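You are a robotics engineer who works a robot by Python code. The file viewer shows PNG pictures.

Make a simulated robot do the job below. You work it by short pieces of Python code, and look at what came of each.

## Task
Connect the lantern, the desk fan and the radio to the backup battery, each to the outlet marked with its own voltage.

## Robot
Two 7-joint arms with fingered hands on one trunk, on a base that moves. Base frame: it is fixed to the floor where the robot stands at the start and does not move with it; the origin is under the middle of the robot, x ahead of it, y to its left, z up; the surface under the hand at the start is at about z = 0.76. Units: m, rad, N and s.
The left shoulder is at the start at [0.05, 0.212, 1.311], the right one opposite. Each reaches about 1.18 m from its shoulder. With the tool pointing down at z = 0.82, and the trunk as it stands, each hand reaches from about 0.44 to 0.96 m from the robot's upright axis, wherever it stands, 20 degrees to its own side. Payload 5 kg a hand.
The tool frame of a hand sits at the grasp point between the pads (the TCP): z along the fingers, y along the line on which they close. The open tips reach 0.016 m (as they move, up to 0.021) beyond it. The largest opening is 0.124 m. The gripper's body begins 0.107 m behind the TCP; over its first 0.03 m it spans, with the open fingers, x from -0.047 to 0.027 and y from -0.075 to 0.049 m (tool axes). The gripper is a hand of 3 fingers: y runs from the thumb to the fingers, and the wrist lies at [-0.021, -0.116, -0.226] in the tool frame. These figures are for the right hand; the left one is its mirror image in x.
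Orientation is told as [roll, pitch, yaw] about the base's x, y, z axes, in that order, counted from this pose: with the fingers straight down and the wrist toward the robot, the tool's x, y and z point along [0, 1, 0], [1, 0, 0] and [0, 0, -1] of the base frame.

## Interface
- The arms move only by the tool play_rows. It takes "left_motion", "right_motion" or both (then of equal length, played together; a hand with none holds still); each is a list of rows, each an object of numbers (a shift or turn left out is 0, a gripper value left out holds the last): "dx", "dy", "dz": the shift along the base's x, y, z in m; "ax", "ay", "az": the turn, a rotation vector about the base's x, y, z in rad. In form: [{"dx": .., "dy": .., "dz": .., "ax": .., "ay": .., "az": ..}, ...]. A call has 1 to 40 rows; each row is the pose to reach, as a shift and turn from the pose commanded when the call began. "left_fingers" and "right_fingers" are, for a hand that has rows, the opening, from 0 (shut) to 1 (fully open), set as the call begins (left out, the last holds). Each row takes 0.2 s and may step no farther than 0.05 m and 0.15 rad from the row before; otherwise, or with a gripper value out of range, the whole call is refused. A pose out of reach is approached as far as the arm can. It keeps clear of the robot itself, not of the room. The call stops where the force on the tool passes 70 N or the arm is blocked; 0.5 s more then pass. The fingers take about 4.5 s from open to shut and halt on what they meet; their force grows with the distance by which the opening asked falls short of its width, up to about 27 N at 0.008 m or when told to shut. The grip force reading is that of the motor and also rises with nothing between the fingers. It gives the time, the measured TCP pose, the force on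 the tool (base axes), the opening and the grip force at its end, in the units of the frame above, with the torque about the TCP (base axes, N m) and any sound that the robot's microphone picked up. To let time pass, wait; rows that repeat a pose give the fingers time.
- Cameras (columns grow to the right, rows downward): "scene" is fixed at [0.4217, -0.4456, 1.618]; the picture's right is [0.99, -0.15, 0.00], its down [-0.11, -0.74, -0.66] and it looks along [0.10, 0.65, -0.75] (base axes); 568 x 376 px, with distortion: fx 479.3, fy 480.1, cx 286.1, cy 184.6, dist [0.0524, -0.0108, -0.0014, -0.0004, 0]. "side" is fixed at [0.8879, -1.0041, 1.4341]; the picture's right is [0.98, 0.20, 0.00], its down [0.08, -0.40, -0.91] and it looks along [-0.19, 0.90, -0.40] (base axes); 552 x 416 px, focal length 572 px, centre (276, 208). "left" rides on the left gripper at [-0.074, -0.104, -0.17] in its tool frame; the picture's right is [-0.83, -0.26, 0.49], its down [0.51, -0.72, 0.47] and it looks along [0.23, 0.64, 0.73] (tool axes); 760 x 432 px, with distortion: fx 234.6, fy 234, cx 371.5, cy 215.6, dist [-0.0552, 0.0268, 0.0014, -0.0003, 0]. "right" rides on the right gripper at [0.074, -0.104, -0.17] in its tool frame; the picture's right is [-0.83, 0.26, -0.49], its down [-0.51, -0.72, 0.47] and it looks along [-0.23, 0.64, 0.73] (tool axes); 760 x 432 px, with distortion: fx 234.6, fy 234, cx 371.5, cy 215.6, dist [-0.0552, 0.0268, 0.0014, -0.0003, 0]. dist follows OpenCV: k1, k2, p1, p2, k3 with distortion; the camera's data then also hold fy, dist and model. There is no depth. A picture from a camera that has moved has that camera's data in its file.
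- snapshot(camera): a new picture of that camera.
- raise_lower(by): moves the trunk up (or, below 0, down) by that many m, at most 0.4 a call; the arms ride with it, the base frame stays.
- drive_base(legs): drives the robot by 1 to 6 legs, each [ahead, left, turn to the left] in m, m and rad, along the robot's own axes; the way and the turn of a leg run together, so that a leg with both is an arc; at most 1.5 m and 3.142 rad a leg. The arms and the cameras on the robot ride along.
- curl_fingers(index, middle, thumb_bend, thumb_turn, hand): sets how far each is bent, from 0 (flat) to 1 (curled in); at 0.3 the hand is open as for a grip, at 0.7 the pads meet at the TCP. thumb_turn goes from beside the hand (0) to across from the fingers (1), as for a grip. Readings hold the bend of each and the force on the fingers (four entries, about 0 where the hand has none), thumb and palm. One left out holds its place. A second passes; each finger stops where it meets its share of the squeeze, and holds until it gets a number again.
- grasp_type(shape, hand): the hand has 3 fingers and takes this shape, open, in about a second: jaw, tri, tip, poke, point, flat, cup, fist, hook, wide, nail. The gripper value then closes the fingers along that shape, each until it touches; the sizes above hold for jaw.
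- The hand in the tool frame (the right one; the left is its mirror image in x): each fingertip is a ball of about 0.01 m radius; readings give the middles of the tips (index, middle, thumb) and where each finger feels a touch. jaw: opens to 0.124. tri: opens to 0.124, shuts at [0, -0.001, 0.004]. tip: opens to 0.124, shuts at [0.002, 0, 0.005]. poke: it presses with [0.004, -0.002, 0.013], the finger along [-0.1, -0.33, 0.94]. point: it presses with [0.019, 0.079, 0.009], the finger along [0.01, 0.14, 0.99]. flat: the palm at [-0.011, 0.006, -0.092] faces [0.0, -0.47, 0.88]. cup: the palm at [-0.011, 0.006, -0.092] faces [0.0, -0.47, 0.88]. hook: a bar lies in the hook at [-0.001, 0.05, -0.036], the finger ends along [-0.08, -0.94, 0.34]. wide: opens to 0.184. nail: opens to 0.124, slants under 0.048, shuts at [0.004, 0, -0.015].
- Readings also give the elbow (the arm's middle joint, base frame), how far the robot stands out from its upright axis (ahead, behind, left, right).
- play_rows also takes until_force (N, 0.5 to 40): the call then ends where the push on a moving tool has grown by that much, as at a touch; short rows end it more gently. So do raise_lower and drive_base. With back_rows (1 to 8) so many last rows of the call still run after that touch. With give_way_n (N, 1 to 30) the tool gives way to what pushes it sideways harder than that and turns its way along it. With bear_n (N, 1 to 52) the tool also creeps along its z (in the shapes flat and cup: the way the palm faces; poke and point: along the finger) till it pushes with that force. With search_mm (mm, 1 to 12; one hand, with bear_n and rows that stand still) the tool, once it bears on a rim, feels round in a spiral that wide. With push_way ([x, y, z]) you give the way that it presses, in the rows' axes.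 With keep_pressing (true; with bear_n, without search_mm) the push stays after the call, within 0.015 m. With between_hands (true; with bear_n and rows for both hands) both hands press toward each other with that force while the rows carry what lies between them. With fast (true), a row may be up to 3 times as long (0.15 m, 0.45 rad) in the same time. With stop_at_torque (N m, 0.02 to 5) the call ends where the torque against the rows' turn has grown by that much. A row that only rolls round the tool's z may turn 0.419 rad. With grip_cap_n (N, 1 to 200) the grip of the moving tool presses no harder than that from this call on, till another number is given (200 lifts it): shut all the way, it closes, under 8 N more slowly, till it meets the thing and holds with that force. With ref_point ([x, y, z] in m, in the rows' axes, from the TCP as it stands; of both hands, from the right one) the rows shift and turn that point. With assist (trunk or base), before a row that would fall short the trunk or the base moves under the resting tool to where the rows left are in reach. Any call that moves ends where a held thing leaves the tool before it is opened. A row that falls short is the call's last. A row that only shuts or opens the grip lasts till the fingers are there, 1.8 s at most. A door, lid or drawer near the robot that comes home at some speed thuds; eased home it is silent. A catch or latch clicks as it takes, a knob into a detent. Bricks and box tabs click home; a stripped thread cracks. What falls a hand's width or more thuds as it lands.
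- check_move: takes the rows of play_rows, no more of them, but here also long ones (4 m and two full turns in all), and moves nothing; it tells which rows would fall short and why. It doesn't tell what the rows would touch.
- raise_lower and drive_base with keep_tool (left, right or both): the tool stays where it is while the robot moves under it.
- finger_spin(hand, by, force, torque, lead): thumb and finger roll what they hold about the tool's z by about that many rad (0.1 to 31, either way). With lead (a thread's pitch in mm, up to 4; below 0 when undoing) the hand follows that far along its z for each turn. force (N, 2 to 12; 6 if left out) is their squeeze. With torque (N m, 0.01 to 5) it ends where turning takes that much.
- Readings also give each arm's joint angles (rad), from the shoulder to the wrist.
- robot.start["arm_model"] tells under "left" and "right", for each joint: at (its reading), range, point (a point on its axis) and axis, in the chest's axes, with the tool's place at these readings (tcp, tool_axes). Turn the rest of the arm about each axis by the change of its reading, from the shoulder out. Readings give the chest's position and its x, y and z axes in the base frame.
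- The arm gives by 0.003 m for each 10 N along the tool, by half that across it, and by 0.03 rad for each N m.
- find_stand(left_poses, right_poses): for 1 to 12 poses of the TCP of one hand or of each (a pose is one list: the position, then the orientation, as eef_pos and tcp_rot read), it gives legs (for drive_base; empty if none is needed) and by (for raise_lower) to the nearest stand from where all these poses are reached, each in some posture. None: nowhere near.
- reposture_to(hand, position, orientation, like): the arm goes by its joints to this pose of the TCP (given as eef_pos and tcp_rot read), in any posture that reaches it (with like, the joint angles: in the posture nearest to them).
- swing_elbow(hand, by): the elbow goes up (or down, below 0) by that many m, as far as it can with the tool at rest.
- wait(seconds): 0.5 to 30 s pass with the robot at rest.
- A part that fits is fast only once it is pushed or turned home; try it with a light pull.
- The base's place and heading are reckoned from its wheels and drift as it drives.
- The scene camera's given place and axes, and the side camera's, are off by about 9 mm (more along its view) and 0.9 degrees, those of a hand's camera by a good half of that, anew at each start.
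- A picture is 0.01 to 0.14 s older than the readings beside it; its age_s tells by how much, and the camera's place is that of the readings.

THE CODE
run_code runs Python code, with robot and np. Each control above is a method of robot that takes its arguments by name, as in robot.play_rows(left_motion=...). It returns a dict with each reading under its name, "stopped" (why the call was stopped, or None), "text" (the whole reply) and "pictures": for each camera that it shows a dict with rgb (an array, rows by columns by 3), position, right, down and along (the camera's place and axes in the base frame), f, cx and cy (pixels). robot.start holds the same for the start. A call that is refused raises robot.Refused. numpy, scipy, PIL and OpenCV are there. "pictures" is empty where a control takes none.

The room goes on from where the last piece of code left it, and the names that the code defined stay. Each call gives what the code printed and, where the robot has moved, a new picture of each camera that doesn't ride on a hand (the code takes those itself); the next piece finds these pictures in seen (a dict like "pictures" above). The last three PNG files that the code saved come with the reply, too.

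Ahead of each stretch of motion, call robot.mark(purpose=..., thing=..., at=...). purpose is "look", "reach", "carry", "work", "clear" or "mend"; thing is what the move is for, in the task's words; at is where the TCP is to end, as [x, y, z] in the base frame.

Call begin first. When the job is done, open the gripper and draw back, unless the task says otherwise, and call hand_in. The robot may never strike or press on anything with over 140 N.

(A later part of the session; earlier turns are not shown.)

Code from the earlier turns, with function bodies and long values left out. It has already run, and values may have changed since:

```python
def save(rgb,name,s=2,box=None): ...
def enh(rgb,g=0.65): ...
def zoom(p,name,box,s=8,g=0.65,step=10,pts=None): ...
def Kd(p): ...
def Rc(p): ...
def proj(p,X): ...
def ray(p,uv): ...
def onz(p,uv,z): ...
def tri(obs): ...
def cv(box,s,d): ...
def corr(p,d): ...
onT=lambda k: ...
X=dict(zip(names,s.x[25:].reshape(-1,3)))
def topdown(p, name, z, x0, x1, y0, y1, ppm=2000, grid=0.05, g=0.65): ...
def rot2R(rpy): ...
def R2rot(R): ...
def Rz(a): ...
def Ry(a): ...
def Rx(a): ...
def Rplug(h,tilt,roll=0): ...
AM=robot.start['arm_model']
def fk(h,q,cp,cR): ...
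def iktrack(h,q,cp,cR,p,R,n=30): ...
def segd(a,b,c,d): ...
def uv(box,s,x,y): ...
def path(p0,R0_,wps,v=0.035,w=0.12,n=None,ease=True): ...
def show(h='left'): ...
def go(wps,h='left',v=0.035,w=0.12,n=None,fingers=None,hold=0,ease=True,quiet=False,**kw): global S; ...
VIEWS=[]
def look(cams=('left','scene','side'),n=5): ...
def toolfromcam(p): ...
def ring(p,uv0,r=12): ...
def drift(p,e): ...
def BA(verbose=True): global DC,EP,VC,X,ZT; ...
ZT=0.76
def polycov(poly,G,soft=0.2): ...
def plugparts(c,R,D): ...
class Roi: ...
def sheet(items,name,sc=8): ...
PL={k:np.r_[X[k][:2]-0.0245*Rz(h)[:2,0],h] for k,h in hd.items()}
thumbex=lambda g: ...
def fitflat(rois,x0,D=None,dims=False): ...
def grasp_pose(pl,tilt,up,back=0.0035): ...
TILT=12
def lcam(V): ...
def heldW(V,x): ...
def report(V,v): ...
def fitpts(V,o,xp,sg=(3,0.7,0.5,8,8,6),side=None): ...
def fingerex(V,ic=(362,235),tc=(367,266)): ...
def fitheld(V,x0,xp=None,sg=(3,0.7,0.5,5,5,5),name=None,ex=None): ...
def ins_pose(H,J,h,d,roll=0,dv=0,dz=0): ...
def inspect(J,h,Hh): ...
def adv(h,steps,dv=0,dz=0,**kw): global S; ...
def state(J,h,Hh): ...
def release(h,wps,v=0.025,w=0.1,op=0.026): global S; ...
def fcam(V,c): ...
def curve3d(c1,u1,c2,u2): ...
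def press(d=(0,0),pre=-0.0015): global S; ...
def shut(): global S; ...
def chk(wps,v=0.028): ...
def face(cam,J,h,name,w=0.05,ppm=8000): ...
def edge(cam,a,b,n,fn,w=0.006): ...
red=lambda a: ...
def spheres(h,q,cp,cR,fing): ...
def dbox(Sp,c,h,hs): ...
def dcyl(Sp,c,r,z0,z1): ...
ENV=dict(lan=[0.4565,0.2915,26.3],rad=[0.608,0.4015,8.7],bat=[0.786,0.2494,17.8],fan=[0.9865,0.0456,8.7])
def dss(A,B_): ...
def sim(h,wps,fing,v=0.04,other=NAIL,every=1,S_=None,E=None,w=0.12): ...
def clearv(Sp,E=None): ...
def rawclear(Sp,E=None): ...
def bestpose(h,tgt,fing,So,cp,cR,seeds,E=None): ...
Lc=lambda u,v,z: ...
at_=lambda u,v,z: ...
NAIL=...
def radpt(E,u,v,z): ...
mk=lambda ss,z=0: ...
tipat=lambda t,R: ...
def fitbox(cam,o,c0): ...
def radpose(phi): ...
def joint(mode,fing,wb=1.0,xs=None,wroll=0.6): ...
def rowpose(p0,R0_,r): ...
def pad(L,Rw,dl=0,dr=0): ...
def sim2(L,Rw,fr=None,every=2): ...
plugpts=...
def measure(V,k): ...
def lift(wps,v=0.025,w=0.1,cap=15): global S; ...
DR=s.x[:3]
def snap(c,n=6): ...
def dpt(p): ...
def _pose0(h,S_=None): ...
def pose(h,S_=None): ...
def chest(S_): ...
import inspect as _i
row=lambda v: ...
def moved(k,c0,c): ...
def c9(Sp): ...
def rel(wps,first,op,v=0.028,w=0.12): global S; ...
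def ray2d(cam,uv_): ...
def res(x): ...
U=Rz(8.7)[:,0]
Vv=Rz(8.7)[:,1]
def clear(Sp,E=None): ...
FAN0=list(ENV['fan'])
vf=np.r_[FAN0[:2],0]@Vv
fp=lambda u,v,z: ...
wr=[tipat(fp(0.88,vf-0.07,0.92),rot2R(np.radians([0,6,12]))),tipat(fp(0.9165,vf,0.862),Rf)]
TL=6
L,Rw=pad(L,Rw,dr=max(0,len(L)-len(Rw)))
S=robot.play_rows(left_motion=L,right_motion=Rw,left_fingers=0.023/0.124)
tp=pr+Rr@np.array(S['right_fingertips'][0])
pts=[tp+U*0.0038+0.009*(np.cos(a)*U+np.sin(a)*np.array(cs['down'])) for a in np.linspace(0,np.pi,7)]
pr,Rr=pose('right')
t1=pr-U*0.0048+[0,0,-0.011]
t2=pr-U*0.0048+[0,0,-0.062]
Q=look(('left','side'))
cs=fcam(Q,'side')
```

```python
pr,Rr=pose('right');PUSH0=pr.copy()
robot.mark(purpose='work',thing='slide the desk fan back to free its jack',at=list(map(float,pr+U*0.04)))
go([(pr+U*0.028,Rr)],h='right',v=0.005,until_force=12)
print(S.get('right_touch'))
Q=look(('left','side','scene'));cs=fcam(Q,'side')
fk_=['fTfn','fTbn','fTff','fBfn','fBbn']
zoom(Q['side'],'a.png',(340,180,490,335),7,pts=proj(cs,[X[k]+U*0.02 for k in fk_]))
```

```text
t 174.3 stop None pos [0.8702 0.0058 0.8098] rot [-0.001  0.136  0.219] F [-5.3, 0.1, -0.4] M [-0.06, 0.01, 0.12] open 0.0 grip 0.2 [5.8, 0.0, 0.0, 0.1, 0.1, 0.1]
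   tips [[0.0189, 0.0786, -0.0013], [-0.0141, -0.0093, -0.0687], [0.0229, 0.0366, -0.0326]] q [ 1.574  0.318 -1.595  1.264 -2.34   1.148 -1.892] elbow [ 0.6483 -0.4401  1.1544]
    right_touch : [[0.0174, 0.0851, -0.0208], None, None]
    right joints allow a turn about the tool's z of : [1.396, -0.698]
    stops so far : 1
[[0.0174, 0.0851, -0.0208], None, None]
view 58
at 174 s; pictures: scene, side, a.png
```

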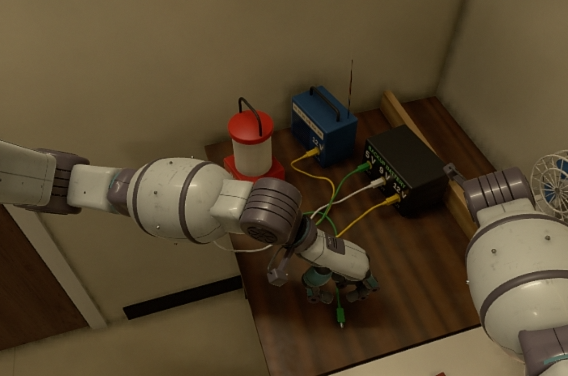

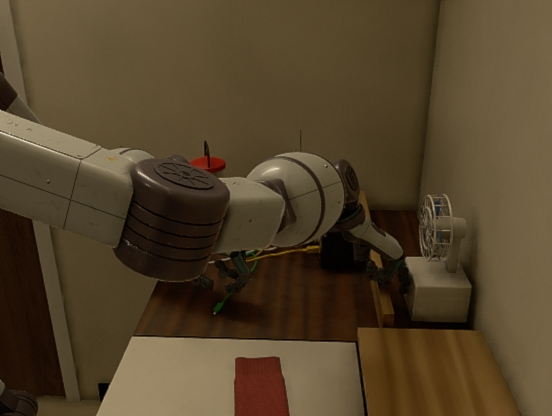

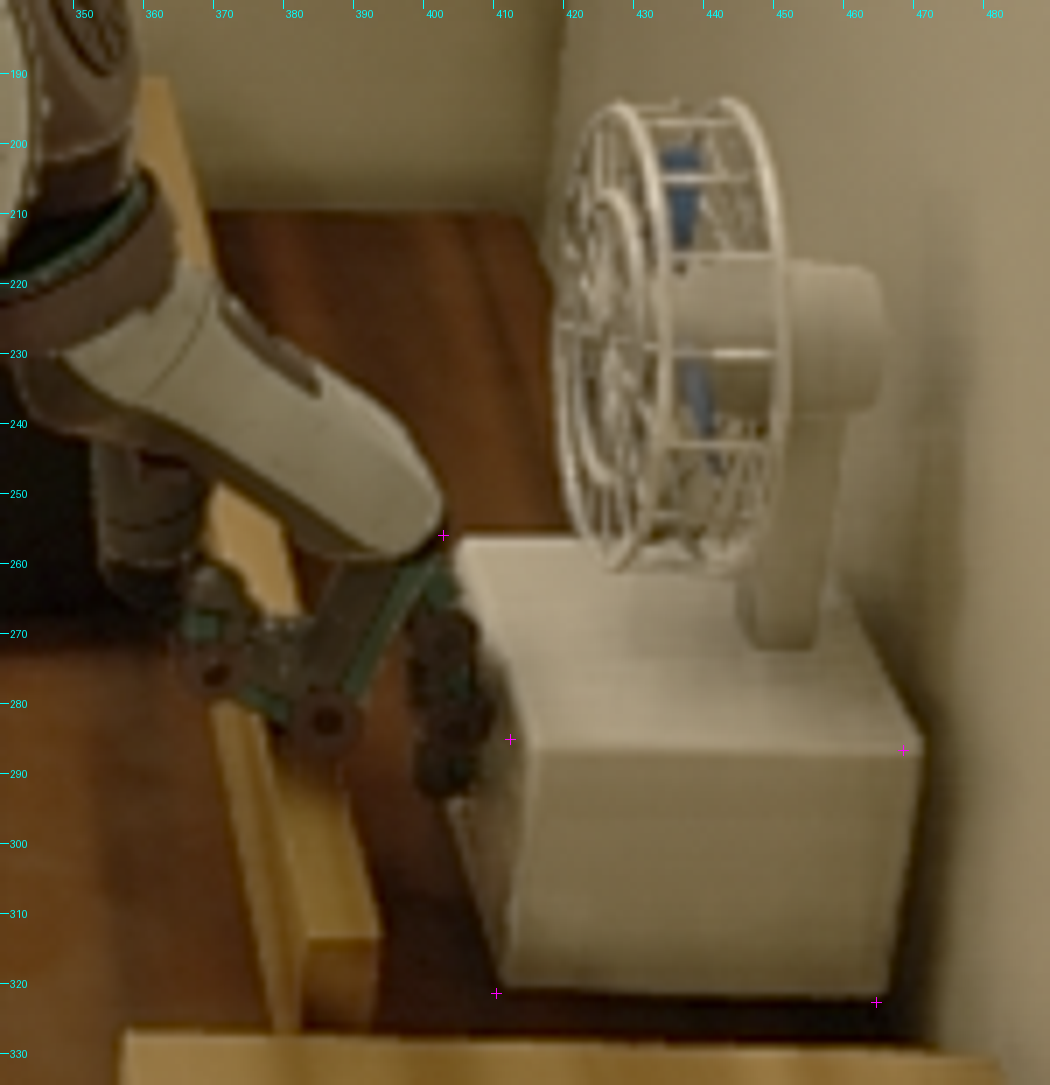

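```python
S=robot.play_rows(right_motion=[row(U*s/1e3) for s in (2,4,6,8,9.5,11,12.5,14)],until_force=4);show('right')
print(S.get('right_touch'),(pose('right')[0]-PUSH0)@U)
Q=look(('left','side','scene'));cs=fcam(Q,'side')
zoom(Q['side'],'a.png',(340,180,490,335),7,pts=proj(cs,[X[k]+U*0.034 for k in fk_]))
```

```text
t 176.1 stop stopped in row 6 (right hand): the force on the tool changed by as much as was asked; the commanded pose now lies on the row's line, as far along as the tool got pos [0.8751 0.0078 0.8105] rot [0.002 0.129 0.22 ] F [-5.1, -1.8, -0.3] M [0.04, -0.04, 0.03] open 0.0 grip 0.1 [5.5, 0.0, 0.1, 0.0, 0.1, 0.0]
   tips [[0.019, 0.078, 0.0002], [-0.0141, -0.0093, -0.0687], [0.0229, 0.0366, -0.0326]] q [ 1.576  0.311 -1.593  1.241 -2.339  1.136 -1.902] elbow [ 0.6479 -0.4376  1.1541]
    right_touch : [[0.0179, 0.0854, -0.0216], None, None]
    right joints allow a turn about the tool's z of : [1.396, -0.698]
    stops so far : 1
    stopped in row 6 (right hand) : the force on the tool changed by as much as was asked; the commanded pose now lies on the row's line, as far along as the tool got
[[0.0179, 0.0854, -0.0216], None, None] 0.03142820215440246
view 59
at 176 s; pictures: scene, side, a.png
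```

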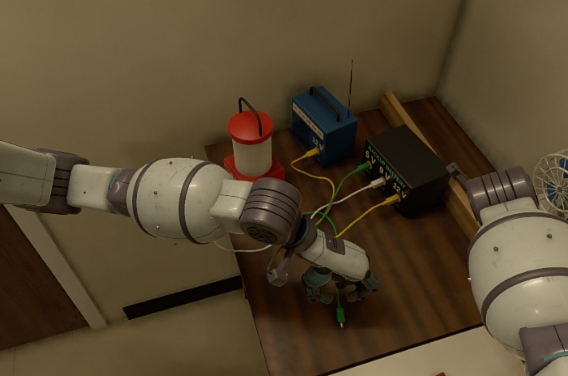

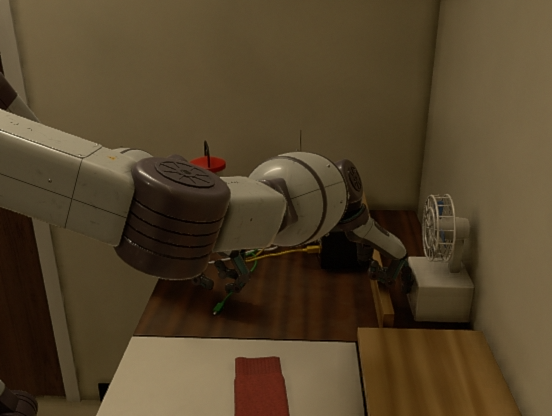

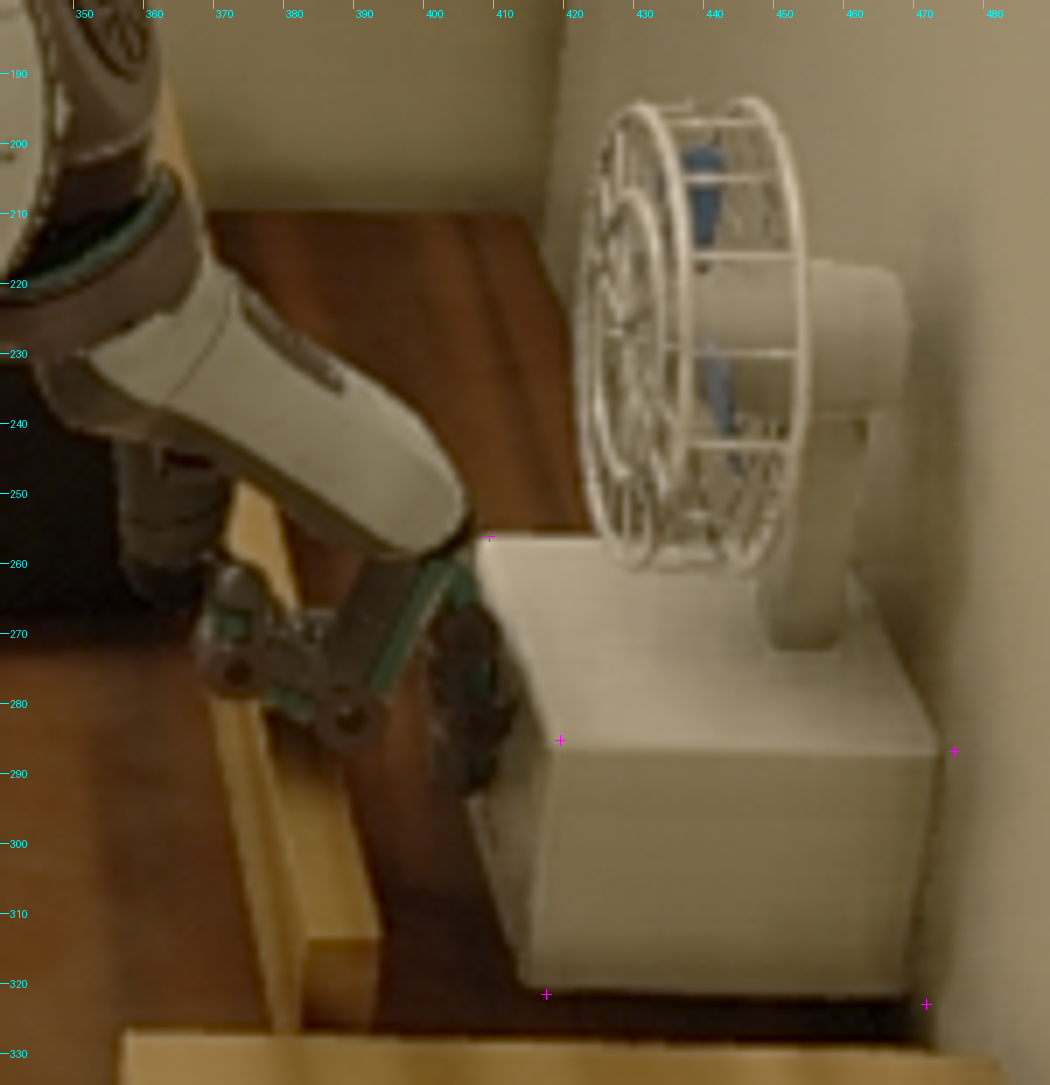

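```python
V=VIEWS[56];cs=fcam(V,'side');pr_,Rr_=pose('right',V['S']);pr_=pr_+U*0.004-[0,0,0.001]
def hit(cam,uv_,p0,n):
    a=np.array(onz(cam,uv_,0.8)).ravel();o=np.array(cam['position']);t=((p0-o)@n)/((a-o)@n);return o+t*(a-o)
for nm,u_ in dict(PIP=(378.0,254.1),DIP=(361.2,246.8),PIPbot=(378,258.6),DIPbot=(361.2,251.6)).items():
    print(nm,np.round(Rr_.T@(hit(cs,u_,pr_+Rr_@[-0.0255,0,0],Rr_[:,0])-pr_),4))
ENV['fan']=list(np.array(FAN0[:2])+U[:2]*0.0318)+[8.7]
FJ=fp(0.9278+0.0318,vf,0.80);print(FJ)
cp,cR=chest(S)
def Hfor(tl,back=0.003):
    R=Rplug(0,tl);c=np.array([0,-0.0024,0.0045])-grasp_pose(np.array([0,0,0.]),tl,-ZT,back)[0]
    return np.r_[R.T@c*1e3,-3,tl-TILT+1.5,0]
print(Hfor(12),Hfor(5))
for tl in (0,3,6,9):
  for r in (0,10):
    for d in (0.002,-0.0095):
        p,R=ins_pose(Hfor(tl),FJ,8.7,d,r)
        q,e,pts=iktrack('left',S['left_joint angles'],cp,cR,p,R);Sp=spheres('left',q,cp,cR,NAIL)
        print(tl,r,d,np.round(q,2),'%.3f'%e,clear(Sp))
print(AM['left']['range'])
```

```text
PIP [-0.0255  0.0265 -0.0365]
DIP [-0.0255 -0.0089 -0.0481]
PIPbot [-0.0255  0.0286 -0.0268]
DIPbot [-0.0255 -0.0069 -0.0378]
[0.9643 0.0422 0.8   ]
[-5.687  -2.4    -9.5074 -3.      1.5     0.    ] [-6.4656 -2.4    -9.7614 -3.     -5.5     0.    ]
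0 0 0.002 [ 1.41 -0.25 -0.45  0.34 -0.36 -1.58  1.9 ] 0.000 {'fan': (0.0143, 13), 'cage': (0.0157, 2), 'wallB': (0.0407, 2), 'tab': (0.0341, 21), 'rail': (-0.0054, 22)}
0 0 -0.0095 [-1.15  2.57  0.79  1.25  2.2  -1.45 -3.  ] 0.366 {'ant': (0.0207, 2), 'bat': (0.0445, 15)}
0 10 0.002 [ 2.97  2.57 -2.57  0.03 -2.86 -2.01 -3.  ] 1.273 {'wallL': (-0.0824, 15)}
0 10 -0.0095 [ 1.1  -0.26 -0.39  0.92 -0.7  -1.84  1.66] 0.091 {'rail': (0.0158, 21)}
3 0 0.002 [ 1.34 -0.23 -0.45  0.5  -0.39 -1.62  1.9 ] 0.000 {'fan': (0.0168, 14), 'cage': (0.0157, 2), 'wallB': (0.0494, 2), 'tab': (0.0341, 21), 'rail': (-0.0069, 22)}
3 0 -0.0095 [ 1.43 -0.26 -0.44  0.31 -0.38 -1.53  1.93] 0.000 {'fan': (0.0053, 14), 'cage': (0.0157, 2), 'wallB': (0.0379, 2), 'tab': (0.0341, 21), 'rail': (0.0026, 22)}
3 10 0.002 [ 1.43 -0.31 -0.47  0.22 -0.52 -1.55  2.  ] 0.001 {'fan': (0.0151, 13), 'cage': (0.0295, 12), 'tab': (0.0326, 16), 'rail': (-0.0042, 24)}
3 10 -0.0095 [ 2.74 -0.4  -0.3   0.03 -0.43 -0.42  2.64] 1.338 {}
6 0 0.002 [ 1.28 -0.21 -0.44  0.6  -0.43 -1.62  1.91] 0.000 {'fan': (0.017, 20), 'cage': (0.0157, 2), 'tab': (0.0341, 21), 'rail': (-0.0083, 22)}
6 0 -0.0095 [ 1.34 -0.23 -0.44  0.48 -0.41 -1.56  1.93] 0.000 {'fan': (0.0055, 20), 'cage': (0.0157, 2), 'wallB': (0.0468, 2), 'tab': (0.0341, 21), 'rail': (0.0015, 22)}
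6 10 0.002 [ 1.34 -0.27 -0.5   0.43 -0.54 -1.6   1.99] 0.000 {'fan': (0.0166, 13), 'cage': (0.0329, 12), 'tab': (0.0324, 16), 'rail': (-0.0051, 24)}
6 10 -0.0095 [ 1.46 -0.32 -0.45  0.16 -0.55 -1.48  2.05] 0.002 {'fan': (0.0078, 20), 'cage': (0.0236, 12), 'wallB': (0.049, 2), 'tab': (0.0328, 16), 'rail': (0.0025, 24)}
9 0 0.002 [ 1.24 -0.2  -0.43  0.68 -0.46 -1.61  1.92] 0.000 {'fan': (0.0171, 20), 'cage': (0.0157, 2), 'tab': (0.0342, 21), 'rail': (-0.0098, 22)}
9 0 -0.0095 [ 1.29 -0.22 -0.43  0.58 -0.44 -1.57  1.94] 0.000 {'fan': (0.0056, 20), 'cage': (0.0157, 2), 'tab': (0.0342, 21), 'rail': (0.0005, 22)}
9 10 0.002 [ 1.28 -0.24 -0.49  0.54 -0.57 -1.61  1.99] 0.000 {'fan': (0.0171, 20), 'cage': (0.0369, 11), 'tab': (0.0324, 16), 'rail': (-0.0065, 24)}
9 10 -0.0095 [ 1.35 -0.27 -0.49  0.4  -0.56 -1.54  2.03] 0.000 {'fan': (0.0056, 20), 'cage': (0.0254, 11), 'tab': (0.0324, 16), 'rail': (0.003, 22)}
[[-1.15192, 2.96706], [-0.40143, 2.56563], [-2.56563, 2.56563], [0.03491, 2.51327], [-2.86234, 2.86234], [-2.00713, 2.00713], [-3.00197, 3.00197]]
at 176 s; pictures: none, as the robot has not moved
```

```python
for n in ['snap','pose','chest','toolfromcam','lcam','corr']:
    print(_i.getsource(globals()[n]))
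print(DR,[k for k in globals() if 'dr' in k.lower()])
NAIL[10]=(-0.0145,0.0265,-0.0365,0.011);NAIL[11]=(-0.016,0.036,-0.058,0.011);NAIL[12]=(-0.013,-0.008,-0.049,0.011)
NAILX=NAIL+[(-0.021,0.0265,-0.031,0.005),(-0.021,0.032,-0.036,0.005)]
bx,by,bh=S['robot x, y, heading'];cp,cR=chest(S)
for fwd,tn in((0,-17),(0.02,-17),(0.02,-20)):
    b=np.array([bx,by,0]);cp2=b+Rz(tn)@(cp-b)+Rz(np.degrees(bh)+tn/2)@[fwd,0,0];cR2=Rz(tn)@cR
    for nm,(p,R) in dict(g=grasp_pose(PL['gB'],6,0),a=ins_pose(Hfor(6),FJ,8.7,0.002,15),b=ins_pose(Hfor(6),FJ,8.7,-0.0095,15)).items():
        q,e,pts=iktrack('left',S['left_joint angles'],cp2,cR2,p,R);Sp=spheres('left',q,cp2,cR2,NAILX)
        print(fwd,tn,nm,np.round(q,2),'%.3f'%e,np.round(pts[3],2),clear(Sp))
p,R=ins_pose(Hfor(6),FJ,8.7,-0.02,15)
print(robot.find_stand(left_poses=[list(map(float,np.r_[p,R2rot(R)]))])['text'])
```

```text
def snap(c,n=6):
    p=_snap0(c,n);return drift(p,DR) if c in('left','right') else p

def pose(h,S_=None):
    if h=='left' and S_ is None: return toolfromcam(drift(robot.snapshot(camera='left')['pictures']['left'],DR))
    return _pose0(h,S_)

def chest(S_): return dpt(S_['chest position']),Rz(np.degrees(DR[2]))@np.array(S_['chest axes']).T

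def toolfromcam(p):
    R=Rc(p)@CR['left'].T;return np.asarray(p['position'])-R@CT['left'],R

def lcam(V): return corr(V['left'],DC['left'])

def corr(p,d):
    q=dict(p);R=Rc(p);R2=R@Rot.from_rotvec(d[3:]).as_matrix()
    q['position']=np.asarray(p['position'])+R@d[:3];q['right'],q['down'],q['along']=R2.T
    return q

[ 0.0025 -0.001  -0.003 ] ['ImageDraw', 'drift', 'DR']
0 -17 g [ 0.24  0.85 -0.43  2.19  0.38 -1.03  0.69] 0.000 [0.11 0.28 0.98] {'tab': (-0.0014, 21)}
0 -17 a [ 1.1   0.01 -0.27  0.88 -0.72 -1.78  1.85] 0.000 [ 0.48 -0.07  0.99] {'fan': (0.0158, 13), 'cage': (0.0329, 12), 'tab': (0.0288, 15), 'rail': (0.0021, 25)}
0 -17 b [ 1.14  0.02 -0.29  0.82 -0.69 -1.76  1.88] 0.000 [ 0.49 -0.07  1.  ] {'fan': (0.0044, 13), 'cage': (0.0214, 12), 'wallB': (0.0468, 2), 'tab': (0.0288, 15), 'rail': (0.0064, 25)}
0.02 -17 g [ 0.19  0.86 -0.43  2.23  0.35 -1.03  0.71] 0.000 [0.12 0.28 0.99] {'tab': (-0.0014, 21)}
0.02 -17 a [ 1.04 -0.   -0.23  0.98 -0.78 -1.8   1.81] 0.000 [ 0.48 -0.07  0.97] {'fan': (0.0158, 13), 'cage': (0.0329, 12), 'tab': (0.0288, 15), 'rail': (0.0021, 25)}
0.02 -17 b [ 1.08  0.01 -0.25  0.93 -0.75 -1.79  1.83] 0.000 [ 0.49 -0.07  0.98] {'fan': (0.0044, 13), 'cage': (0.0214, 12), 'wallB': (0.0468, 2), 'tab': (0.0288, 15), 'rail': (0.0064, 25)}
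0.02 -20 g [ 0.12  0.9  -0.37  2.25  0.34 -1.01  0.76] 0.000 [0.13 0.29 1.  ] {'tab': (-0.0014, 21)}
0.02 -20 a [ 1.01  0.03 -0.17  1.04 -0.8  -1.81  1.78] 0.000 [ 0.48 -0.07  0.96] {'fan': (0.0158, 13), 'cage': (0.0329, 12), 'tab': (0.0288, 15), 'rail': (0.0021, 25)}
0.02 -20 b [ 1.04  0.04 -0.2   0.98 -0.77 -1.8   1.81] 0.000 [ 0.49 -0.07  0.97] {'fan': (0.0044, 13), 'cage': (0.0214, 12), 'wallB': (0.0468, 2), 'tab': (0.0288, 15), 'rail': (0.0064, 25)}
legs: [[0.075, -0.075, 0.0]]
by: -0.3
at 176 s; pictures: scene, side
```

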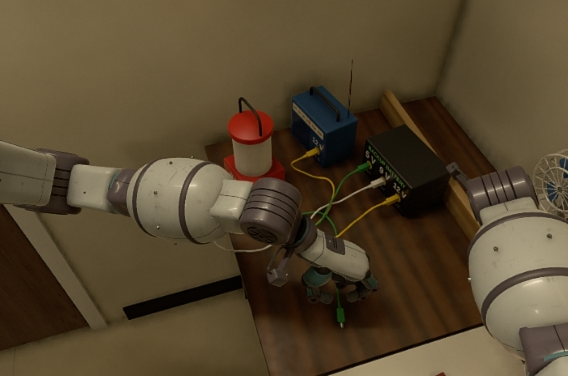

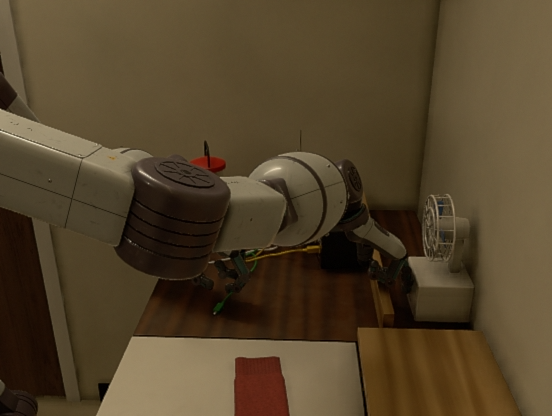

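```python
m=measure(Q,'gB');PL['gB']=m
u=proj(lcam(Q),np.r_[m[:2],ZT+.0045])[0].astype(int)
zoom(Q['left'],'a.png',(u[0]-45,u[1]-35,u[0]+40,u[1]+35),12,pts=proj(lcam(Q),plugpts('gB')))
topdown(fcam(Q,'scene'),'b.png',0.765,0.4,0.85,-0.1,0.36,ppm=2400,grid=0.05)
pr,Rr=pose('right');p0,R0_=pose('left')
wr=[(pr-U*0.008+[0,0,0.008],Rr),(pr-U*0.018+[0,0,0.055],Rr),(np.array([0.73,-0.25,0.96]),rot2R(np.radians([0,0,20])))]
g=grasp_pose(m+[0,0,3],TL,0.002,back=0.004)
L=path(p0,R0_,[grasp_pose(m+[0,0,3],TL,0.018,back=0.006),g],0.012,0.08)
Rw=path(pr,Rr,wr,0.03,0.12)
L,Rw=pad(L,Rw,dl=len(Rw)-len(L))
ok=sim2(L,Rw,every=1)
```

```text
gB [  0.5743  -0.0545 -97.    ] -> [  0.5745  -0.0515 -95.0981] 1.188578682572738
0 e 0.000 0.000 L {'tab': (0.0385, 21)} R {'fan': (0.014, 17), 'cage': (0.0385, 16), 'tab': (0.0387, 17), 'rail': (0.0177, 20)} (0.176, (10, 2))
1 e 0.000 0.000 L {'tab': (0.0385, 21)} R {'fan': (0.0194, 17), 'cage': (0.0416, 16), 'rail': (0.0196, 17)} (0.187, (10, 2))
2 e 0.000 0.000 L {'tab': (0.0385, 21)} R {'fan': (0.0277, 17), 'cage': (0.0461, 17), 'rail': (0.0352, 17)} (0.201, (10, 2))
3 e 0.000 0.000 L {'tab': (0.0385, 21)} R {'fan': (0.0425, 17), 'rail': (0.0472, 17)} (0.206, (10, 2))
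4 e 0.000 0.000 L {'tab': (0.0385, 21)} R {} (0.206, (10, 13))
5 e 0.000 0.000 L {'tab': (0.0385, 21)} R {} (0.201, (10, 13))
6 e 0.000 0.000 L {'tab': (0.0385, 21)} R {} (0.194, (0, 2))
7 e 0.000 0.000 L {'tab': (0.0385, 21)} R {} (0.186, (0, 2))
8 e 0.000 0.000 L {'tab': (0.0385, 21)} R {} (0.181, (0, 2))
9 e 0.000 0.000 L {'tab': (0.0344, 21)} R {} (0.179, (0, 2))
10 e 0.000 0.000 L {'tab': (0.0259, 21)} R {} (0.183, (0, 2))
11 e 0.000 0.000 L {'tab': (0.0149, 21)} R {} (0.197, (0, 2))
12 e 0.000 0.000 L {'tab': (0.0056, 21)} R {} (0.214, (2, 2))
13 e 0.000 0.000 L {'tab': (0.0008, 21)} R {} (0.219, (2, 2))
[ 0.51  0.6  -0.67  2.09  0.37 -1.17  0.53] [ 1.66  1.01 -1.58  2.21 -2.44  1.26 -1.82]
14 ['every row is in reach']
at 176 s; pictures: scene, side, a.png, b.png
```

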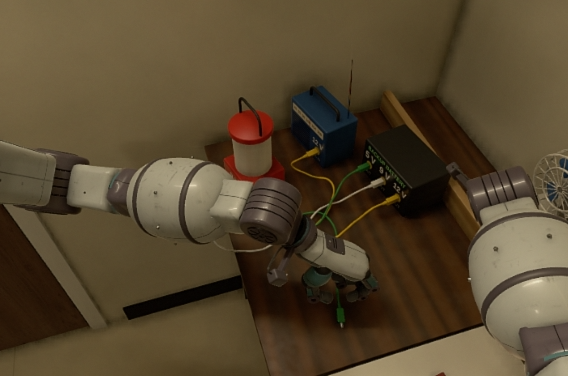

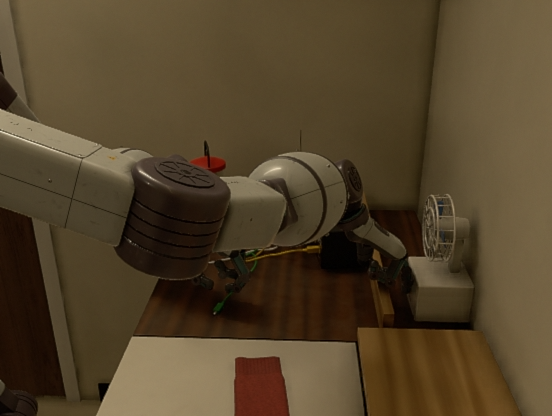

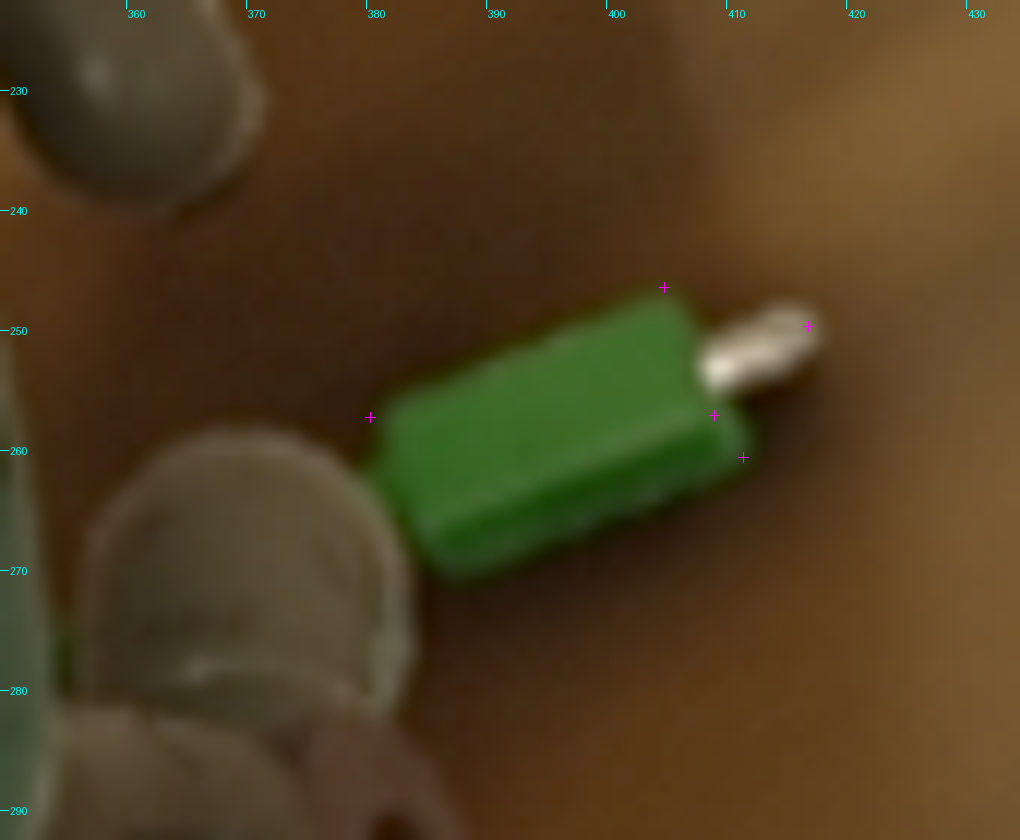

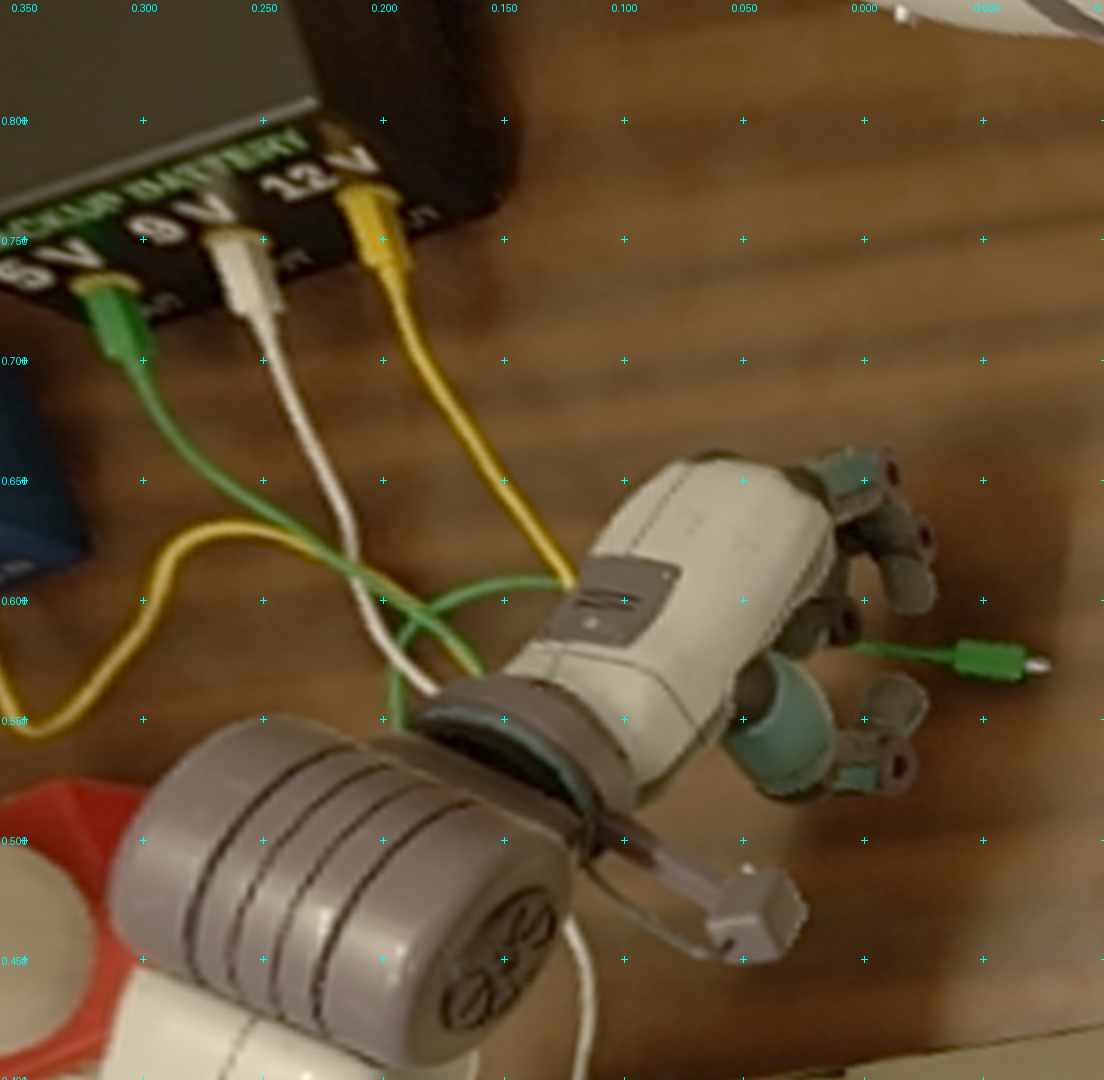

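```python
robot.mark(purpose='reach',thing='green plug for the desk fan',at=list(map(float,g[0])))
S=robot.play_rows(left_motion=L,right_motion=Rw);show();show('right')
Q=look()
zoom(Q['left'],'a.png',(335,200,445,300),10,pts=np.vstack([proj(lcam(Q),plugpts('gB')),[[369,251]]]))
print(pose('left')[0],g[0])
cs=fcam(Q,'side')
zoom(Q['side'],'b.png',(370,240,480,330),11,pts=proj(cs,[X[k]+U*0.0318 for k in fk_]+[FJ,fp(0.9055,vf,0.817)]))
zoom(Q['scene'],'c.png',(468,190,568,290),11,pts=proj(fcam(Q,'scene'),[X[k]+U*0.0318 for k in fk_]+[FJ,fp(0.9055,vf,0.817)]))
```

```text
t 179.3 stop None pos [ 0.5683 -0.0456  0.7562] rot [-0.105  0.001 -0.031] F [-0.5, -0.5, -0.6] M [-0.01, 0.0, 0.0] open 0.0239 grip 0.0 [0.0, 0.0, 0.0, 0.0, 0.0, 0.0]
   tips [[-0.0055, 0.022, -0.0144], [0.0123, -0.0041, -0.0568], [-0.0034, -0.0223, -0.0175]] q [ 0.503  0.604 -0.667  2.096  0.365 -1.171  0.532] elbow [0.0644 0.1972 0.9125]
    left joints allow a turn about the tool's z of : [4.014, -2.094]
    right joints allow a turn about the tool's z of : [5.236, -0.873]
    stops so far : 1
t 179.3 stop None pos [ 0.7326 -0.2478  0.9588] rot [-0.003  0.005  0.342] F [-0.3, -0.5, 0.6] M [0.01, 0.02, 0.02] open 0.119 grip 0.0 [0.0, 0.1, 0.0, 0.0, 0.0, 0.1]
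   tips [[0.0192, 0.0767, 0.0002], [-0.0141, -0.0093, -0.0687], [0.0229, 0.0366, -0.0326]] q [ 1.658  1.    -1.574  2.197 -2.435  1.276 -1.819] elbow [ 0.5859 -0.7438  1.2373]
    left joints allow a turn about the tool's z of : [4.014, -2.094]
    right joints allow a turn about the tool's z of : [5.236, -0.873]
    stops so far : 1
view 60
[ 0.572  -0.0463  0.7552] [ 0.5747 -0.0451  0.7562]
at 179 s; pictures: scene, side, a.png, b.png, c.png
```

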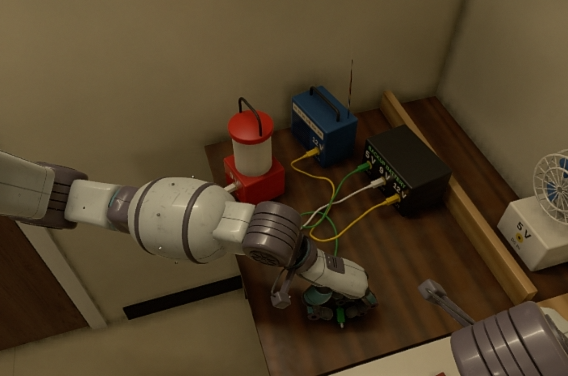

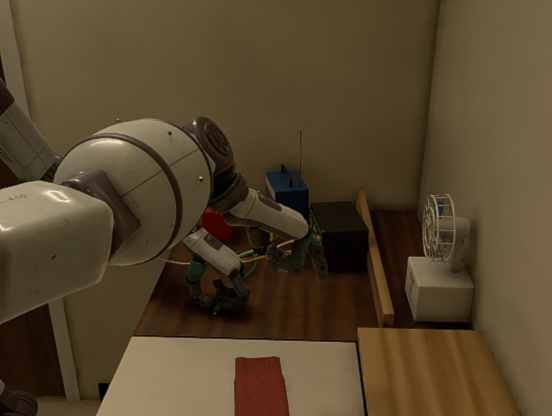

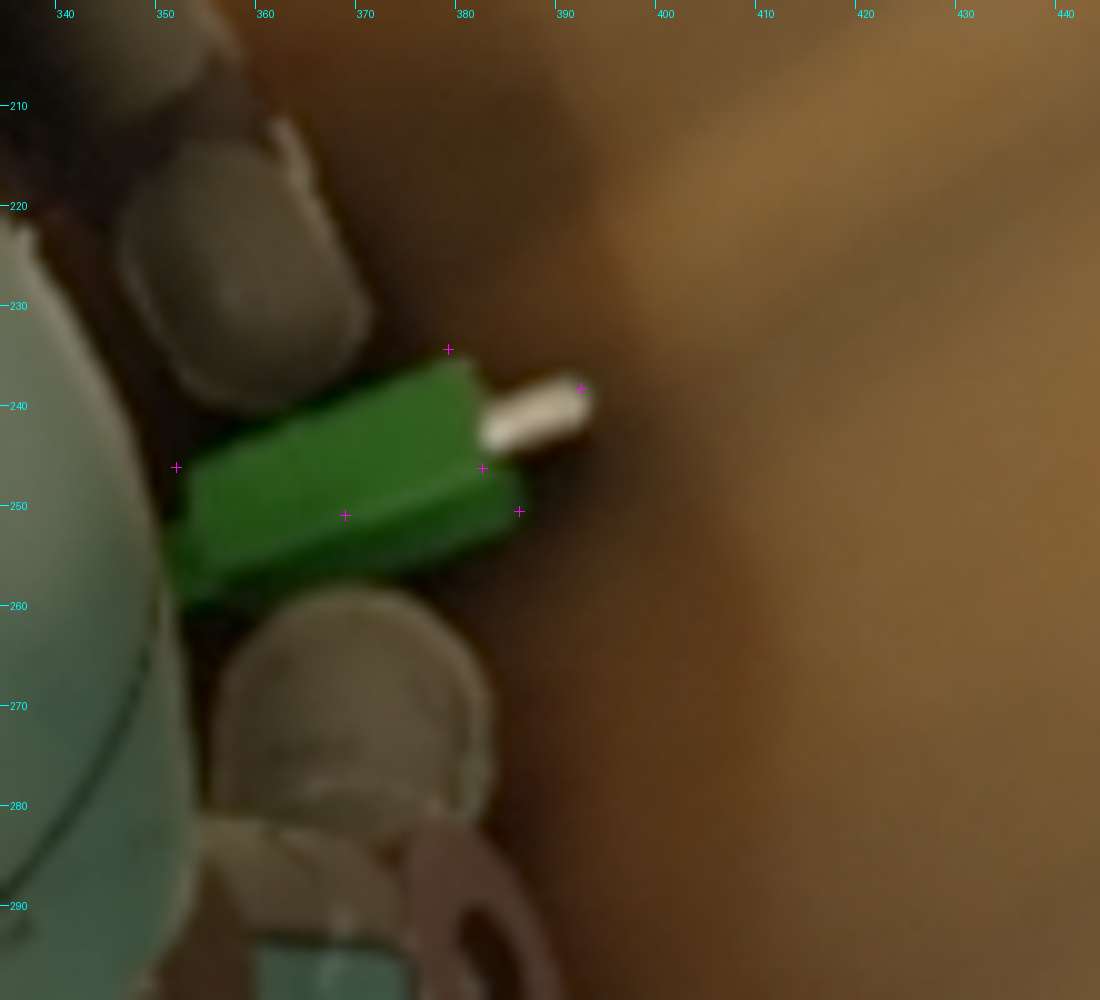

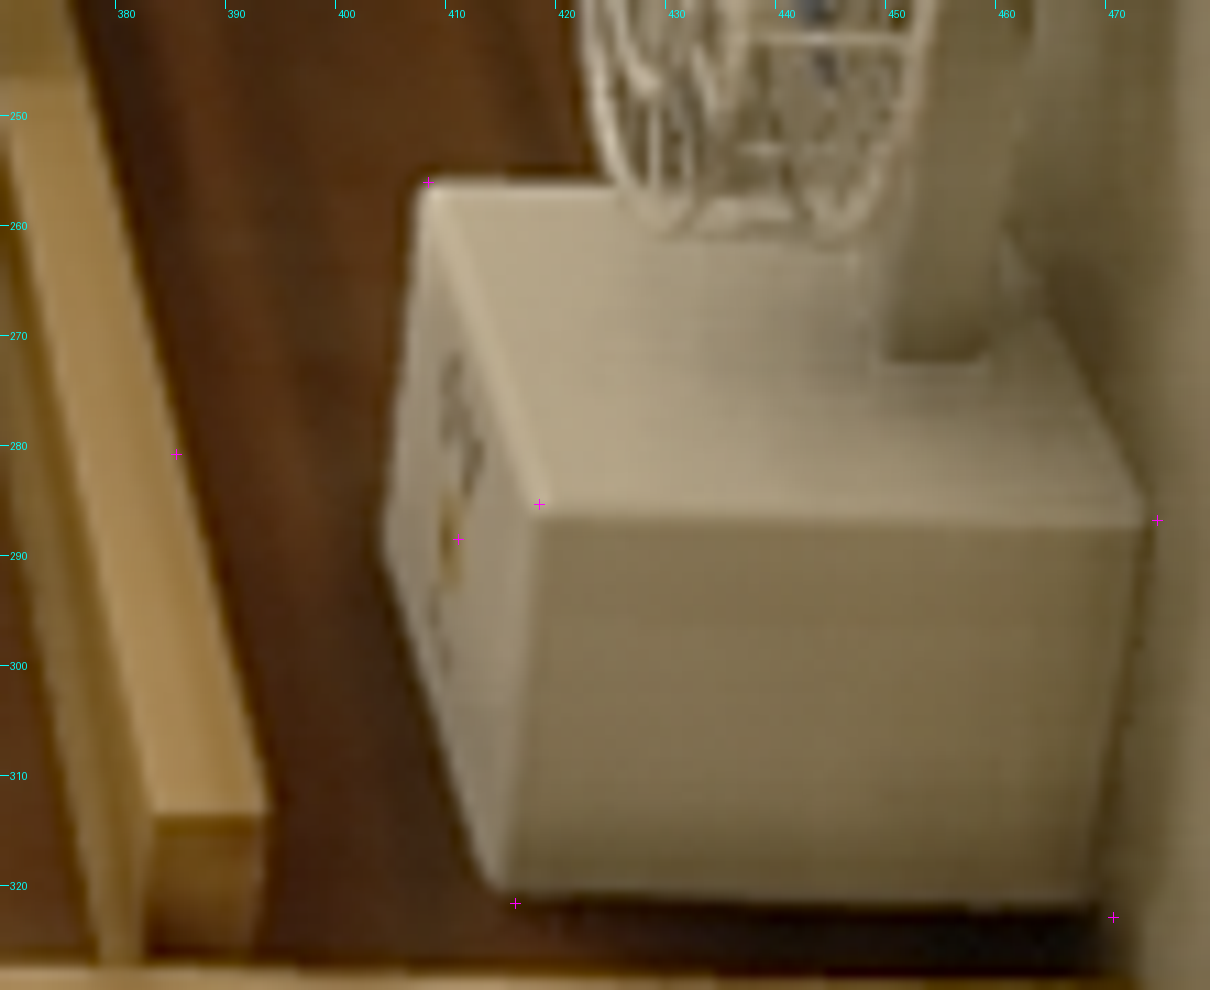

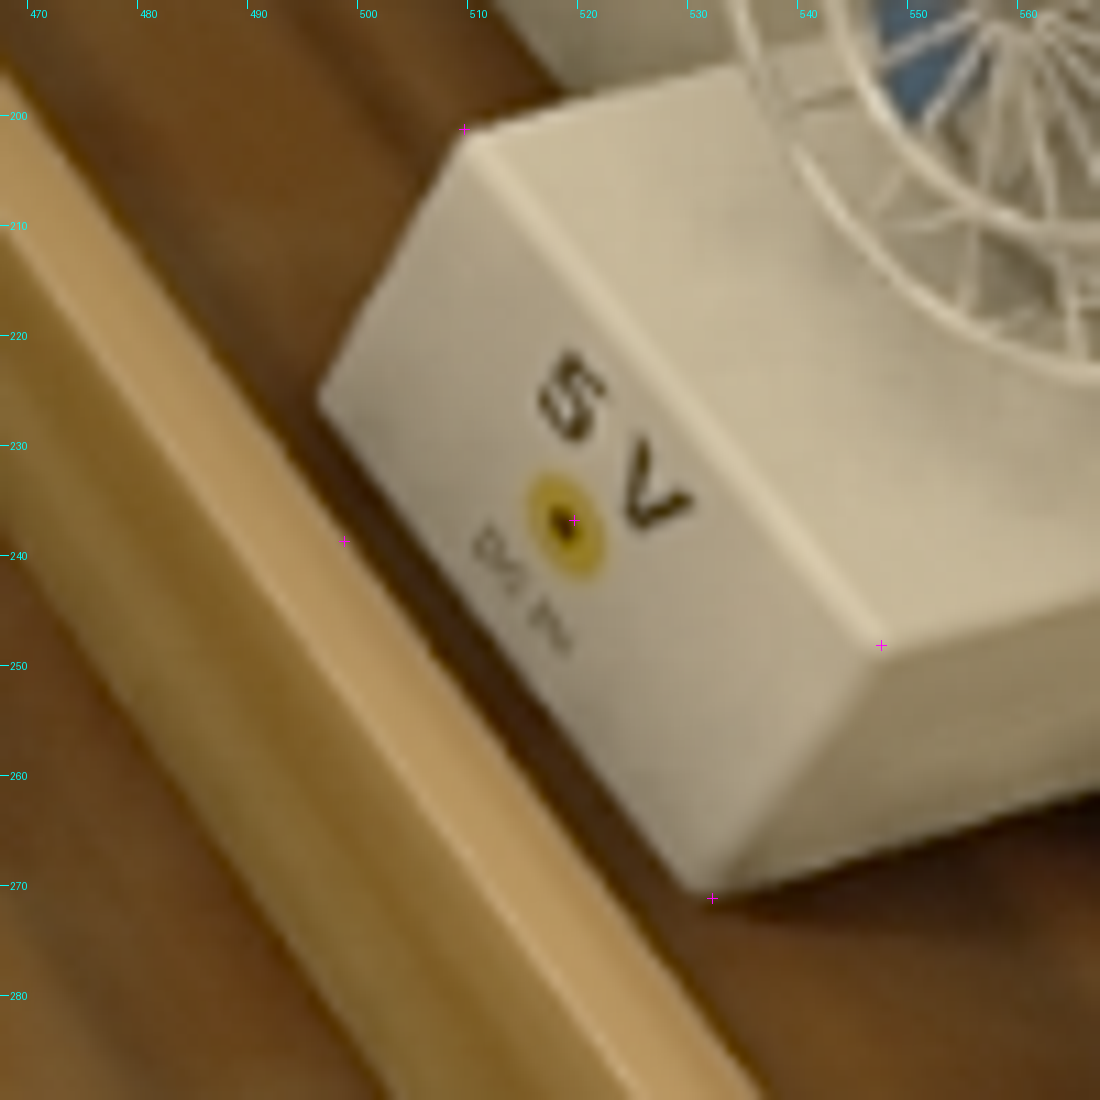

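```python
robot.mark(purpose='reach',thing='green plug for the desk fan',at=list(map(float,g[0]+[0.0003,0,-0.002])))
r0=dict(dx=0.0032,dy=0.0005,dz=0.0);r1=dict(r0,dz=-0.0015)
S=robot.play_rows(left_motion=[r0,r0]+[r1]*5,bear_n=3,push_way=[0,0,-1])
print('press',S['stopped'],pose('left')[0],S['left_eef_pos'],S.get('left_mean force'),S.get('left_touch'))
if S.get('left_mean force',[0,0,0])[2]>0.8 and (S['left_eef_pos'][2]+pose('left')[0][2])/2<0.756: shut()
Q=look(('left',))
zoom(Q['left'],'a.png',(335,200,445,300),10)
```

```text
press None [ 0.5765 -0.0448  0.7527] [0.5729, -0.0453, 0.755] [-0.31, -0.22, 4.19] [[-0.0064, 0.0177, -0.0053], None, [0.0021, -0.0145, -0.0063]]
t 182.5 stop None pos [ 0.5728 -0.0452  0.7545] rot [-0.105  0.001 -0.031] F [-0.1, 0.4, 2.8] M [0.01, -0.03, -0.01] open 0.0092 grip 5.1 [6.0, 0.0, 0.0, 0.0, 3.9, 0.0]
   tips [[-0.0053, 0.0133, -0.0153], [0.0131, -0.0035, -0.0628], [-0.0029, -0.0175, -0.0166]] q [ 0.506  0.6   -0.668  2.084  0.367 -1.164  0.527] elbow [0.065  0.1977 0.9159]
    left_touch : [[-0.0034, 0.0077, -0.0107], None, [-0.0033, -0.0079, -0.0171]]
    left joints allow a turn about the tool's z of : [4.014, -2.094]
    stops so far : 1
view 61
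at 183 s; pictures: scene, side, a.png
```

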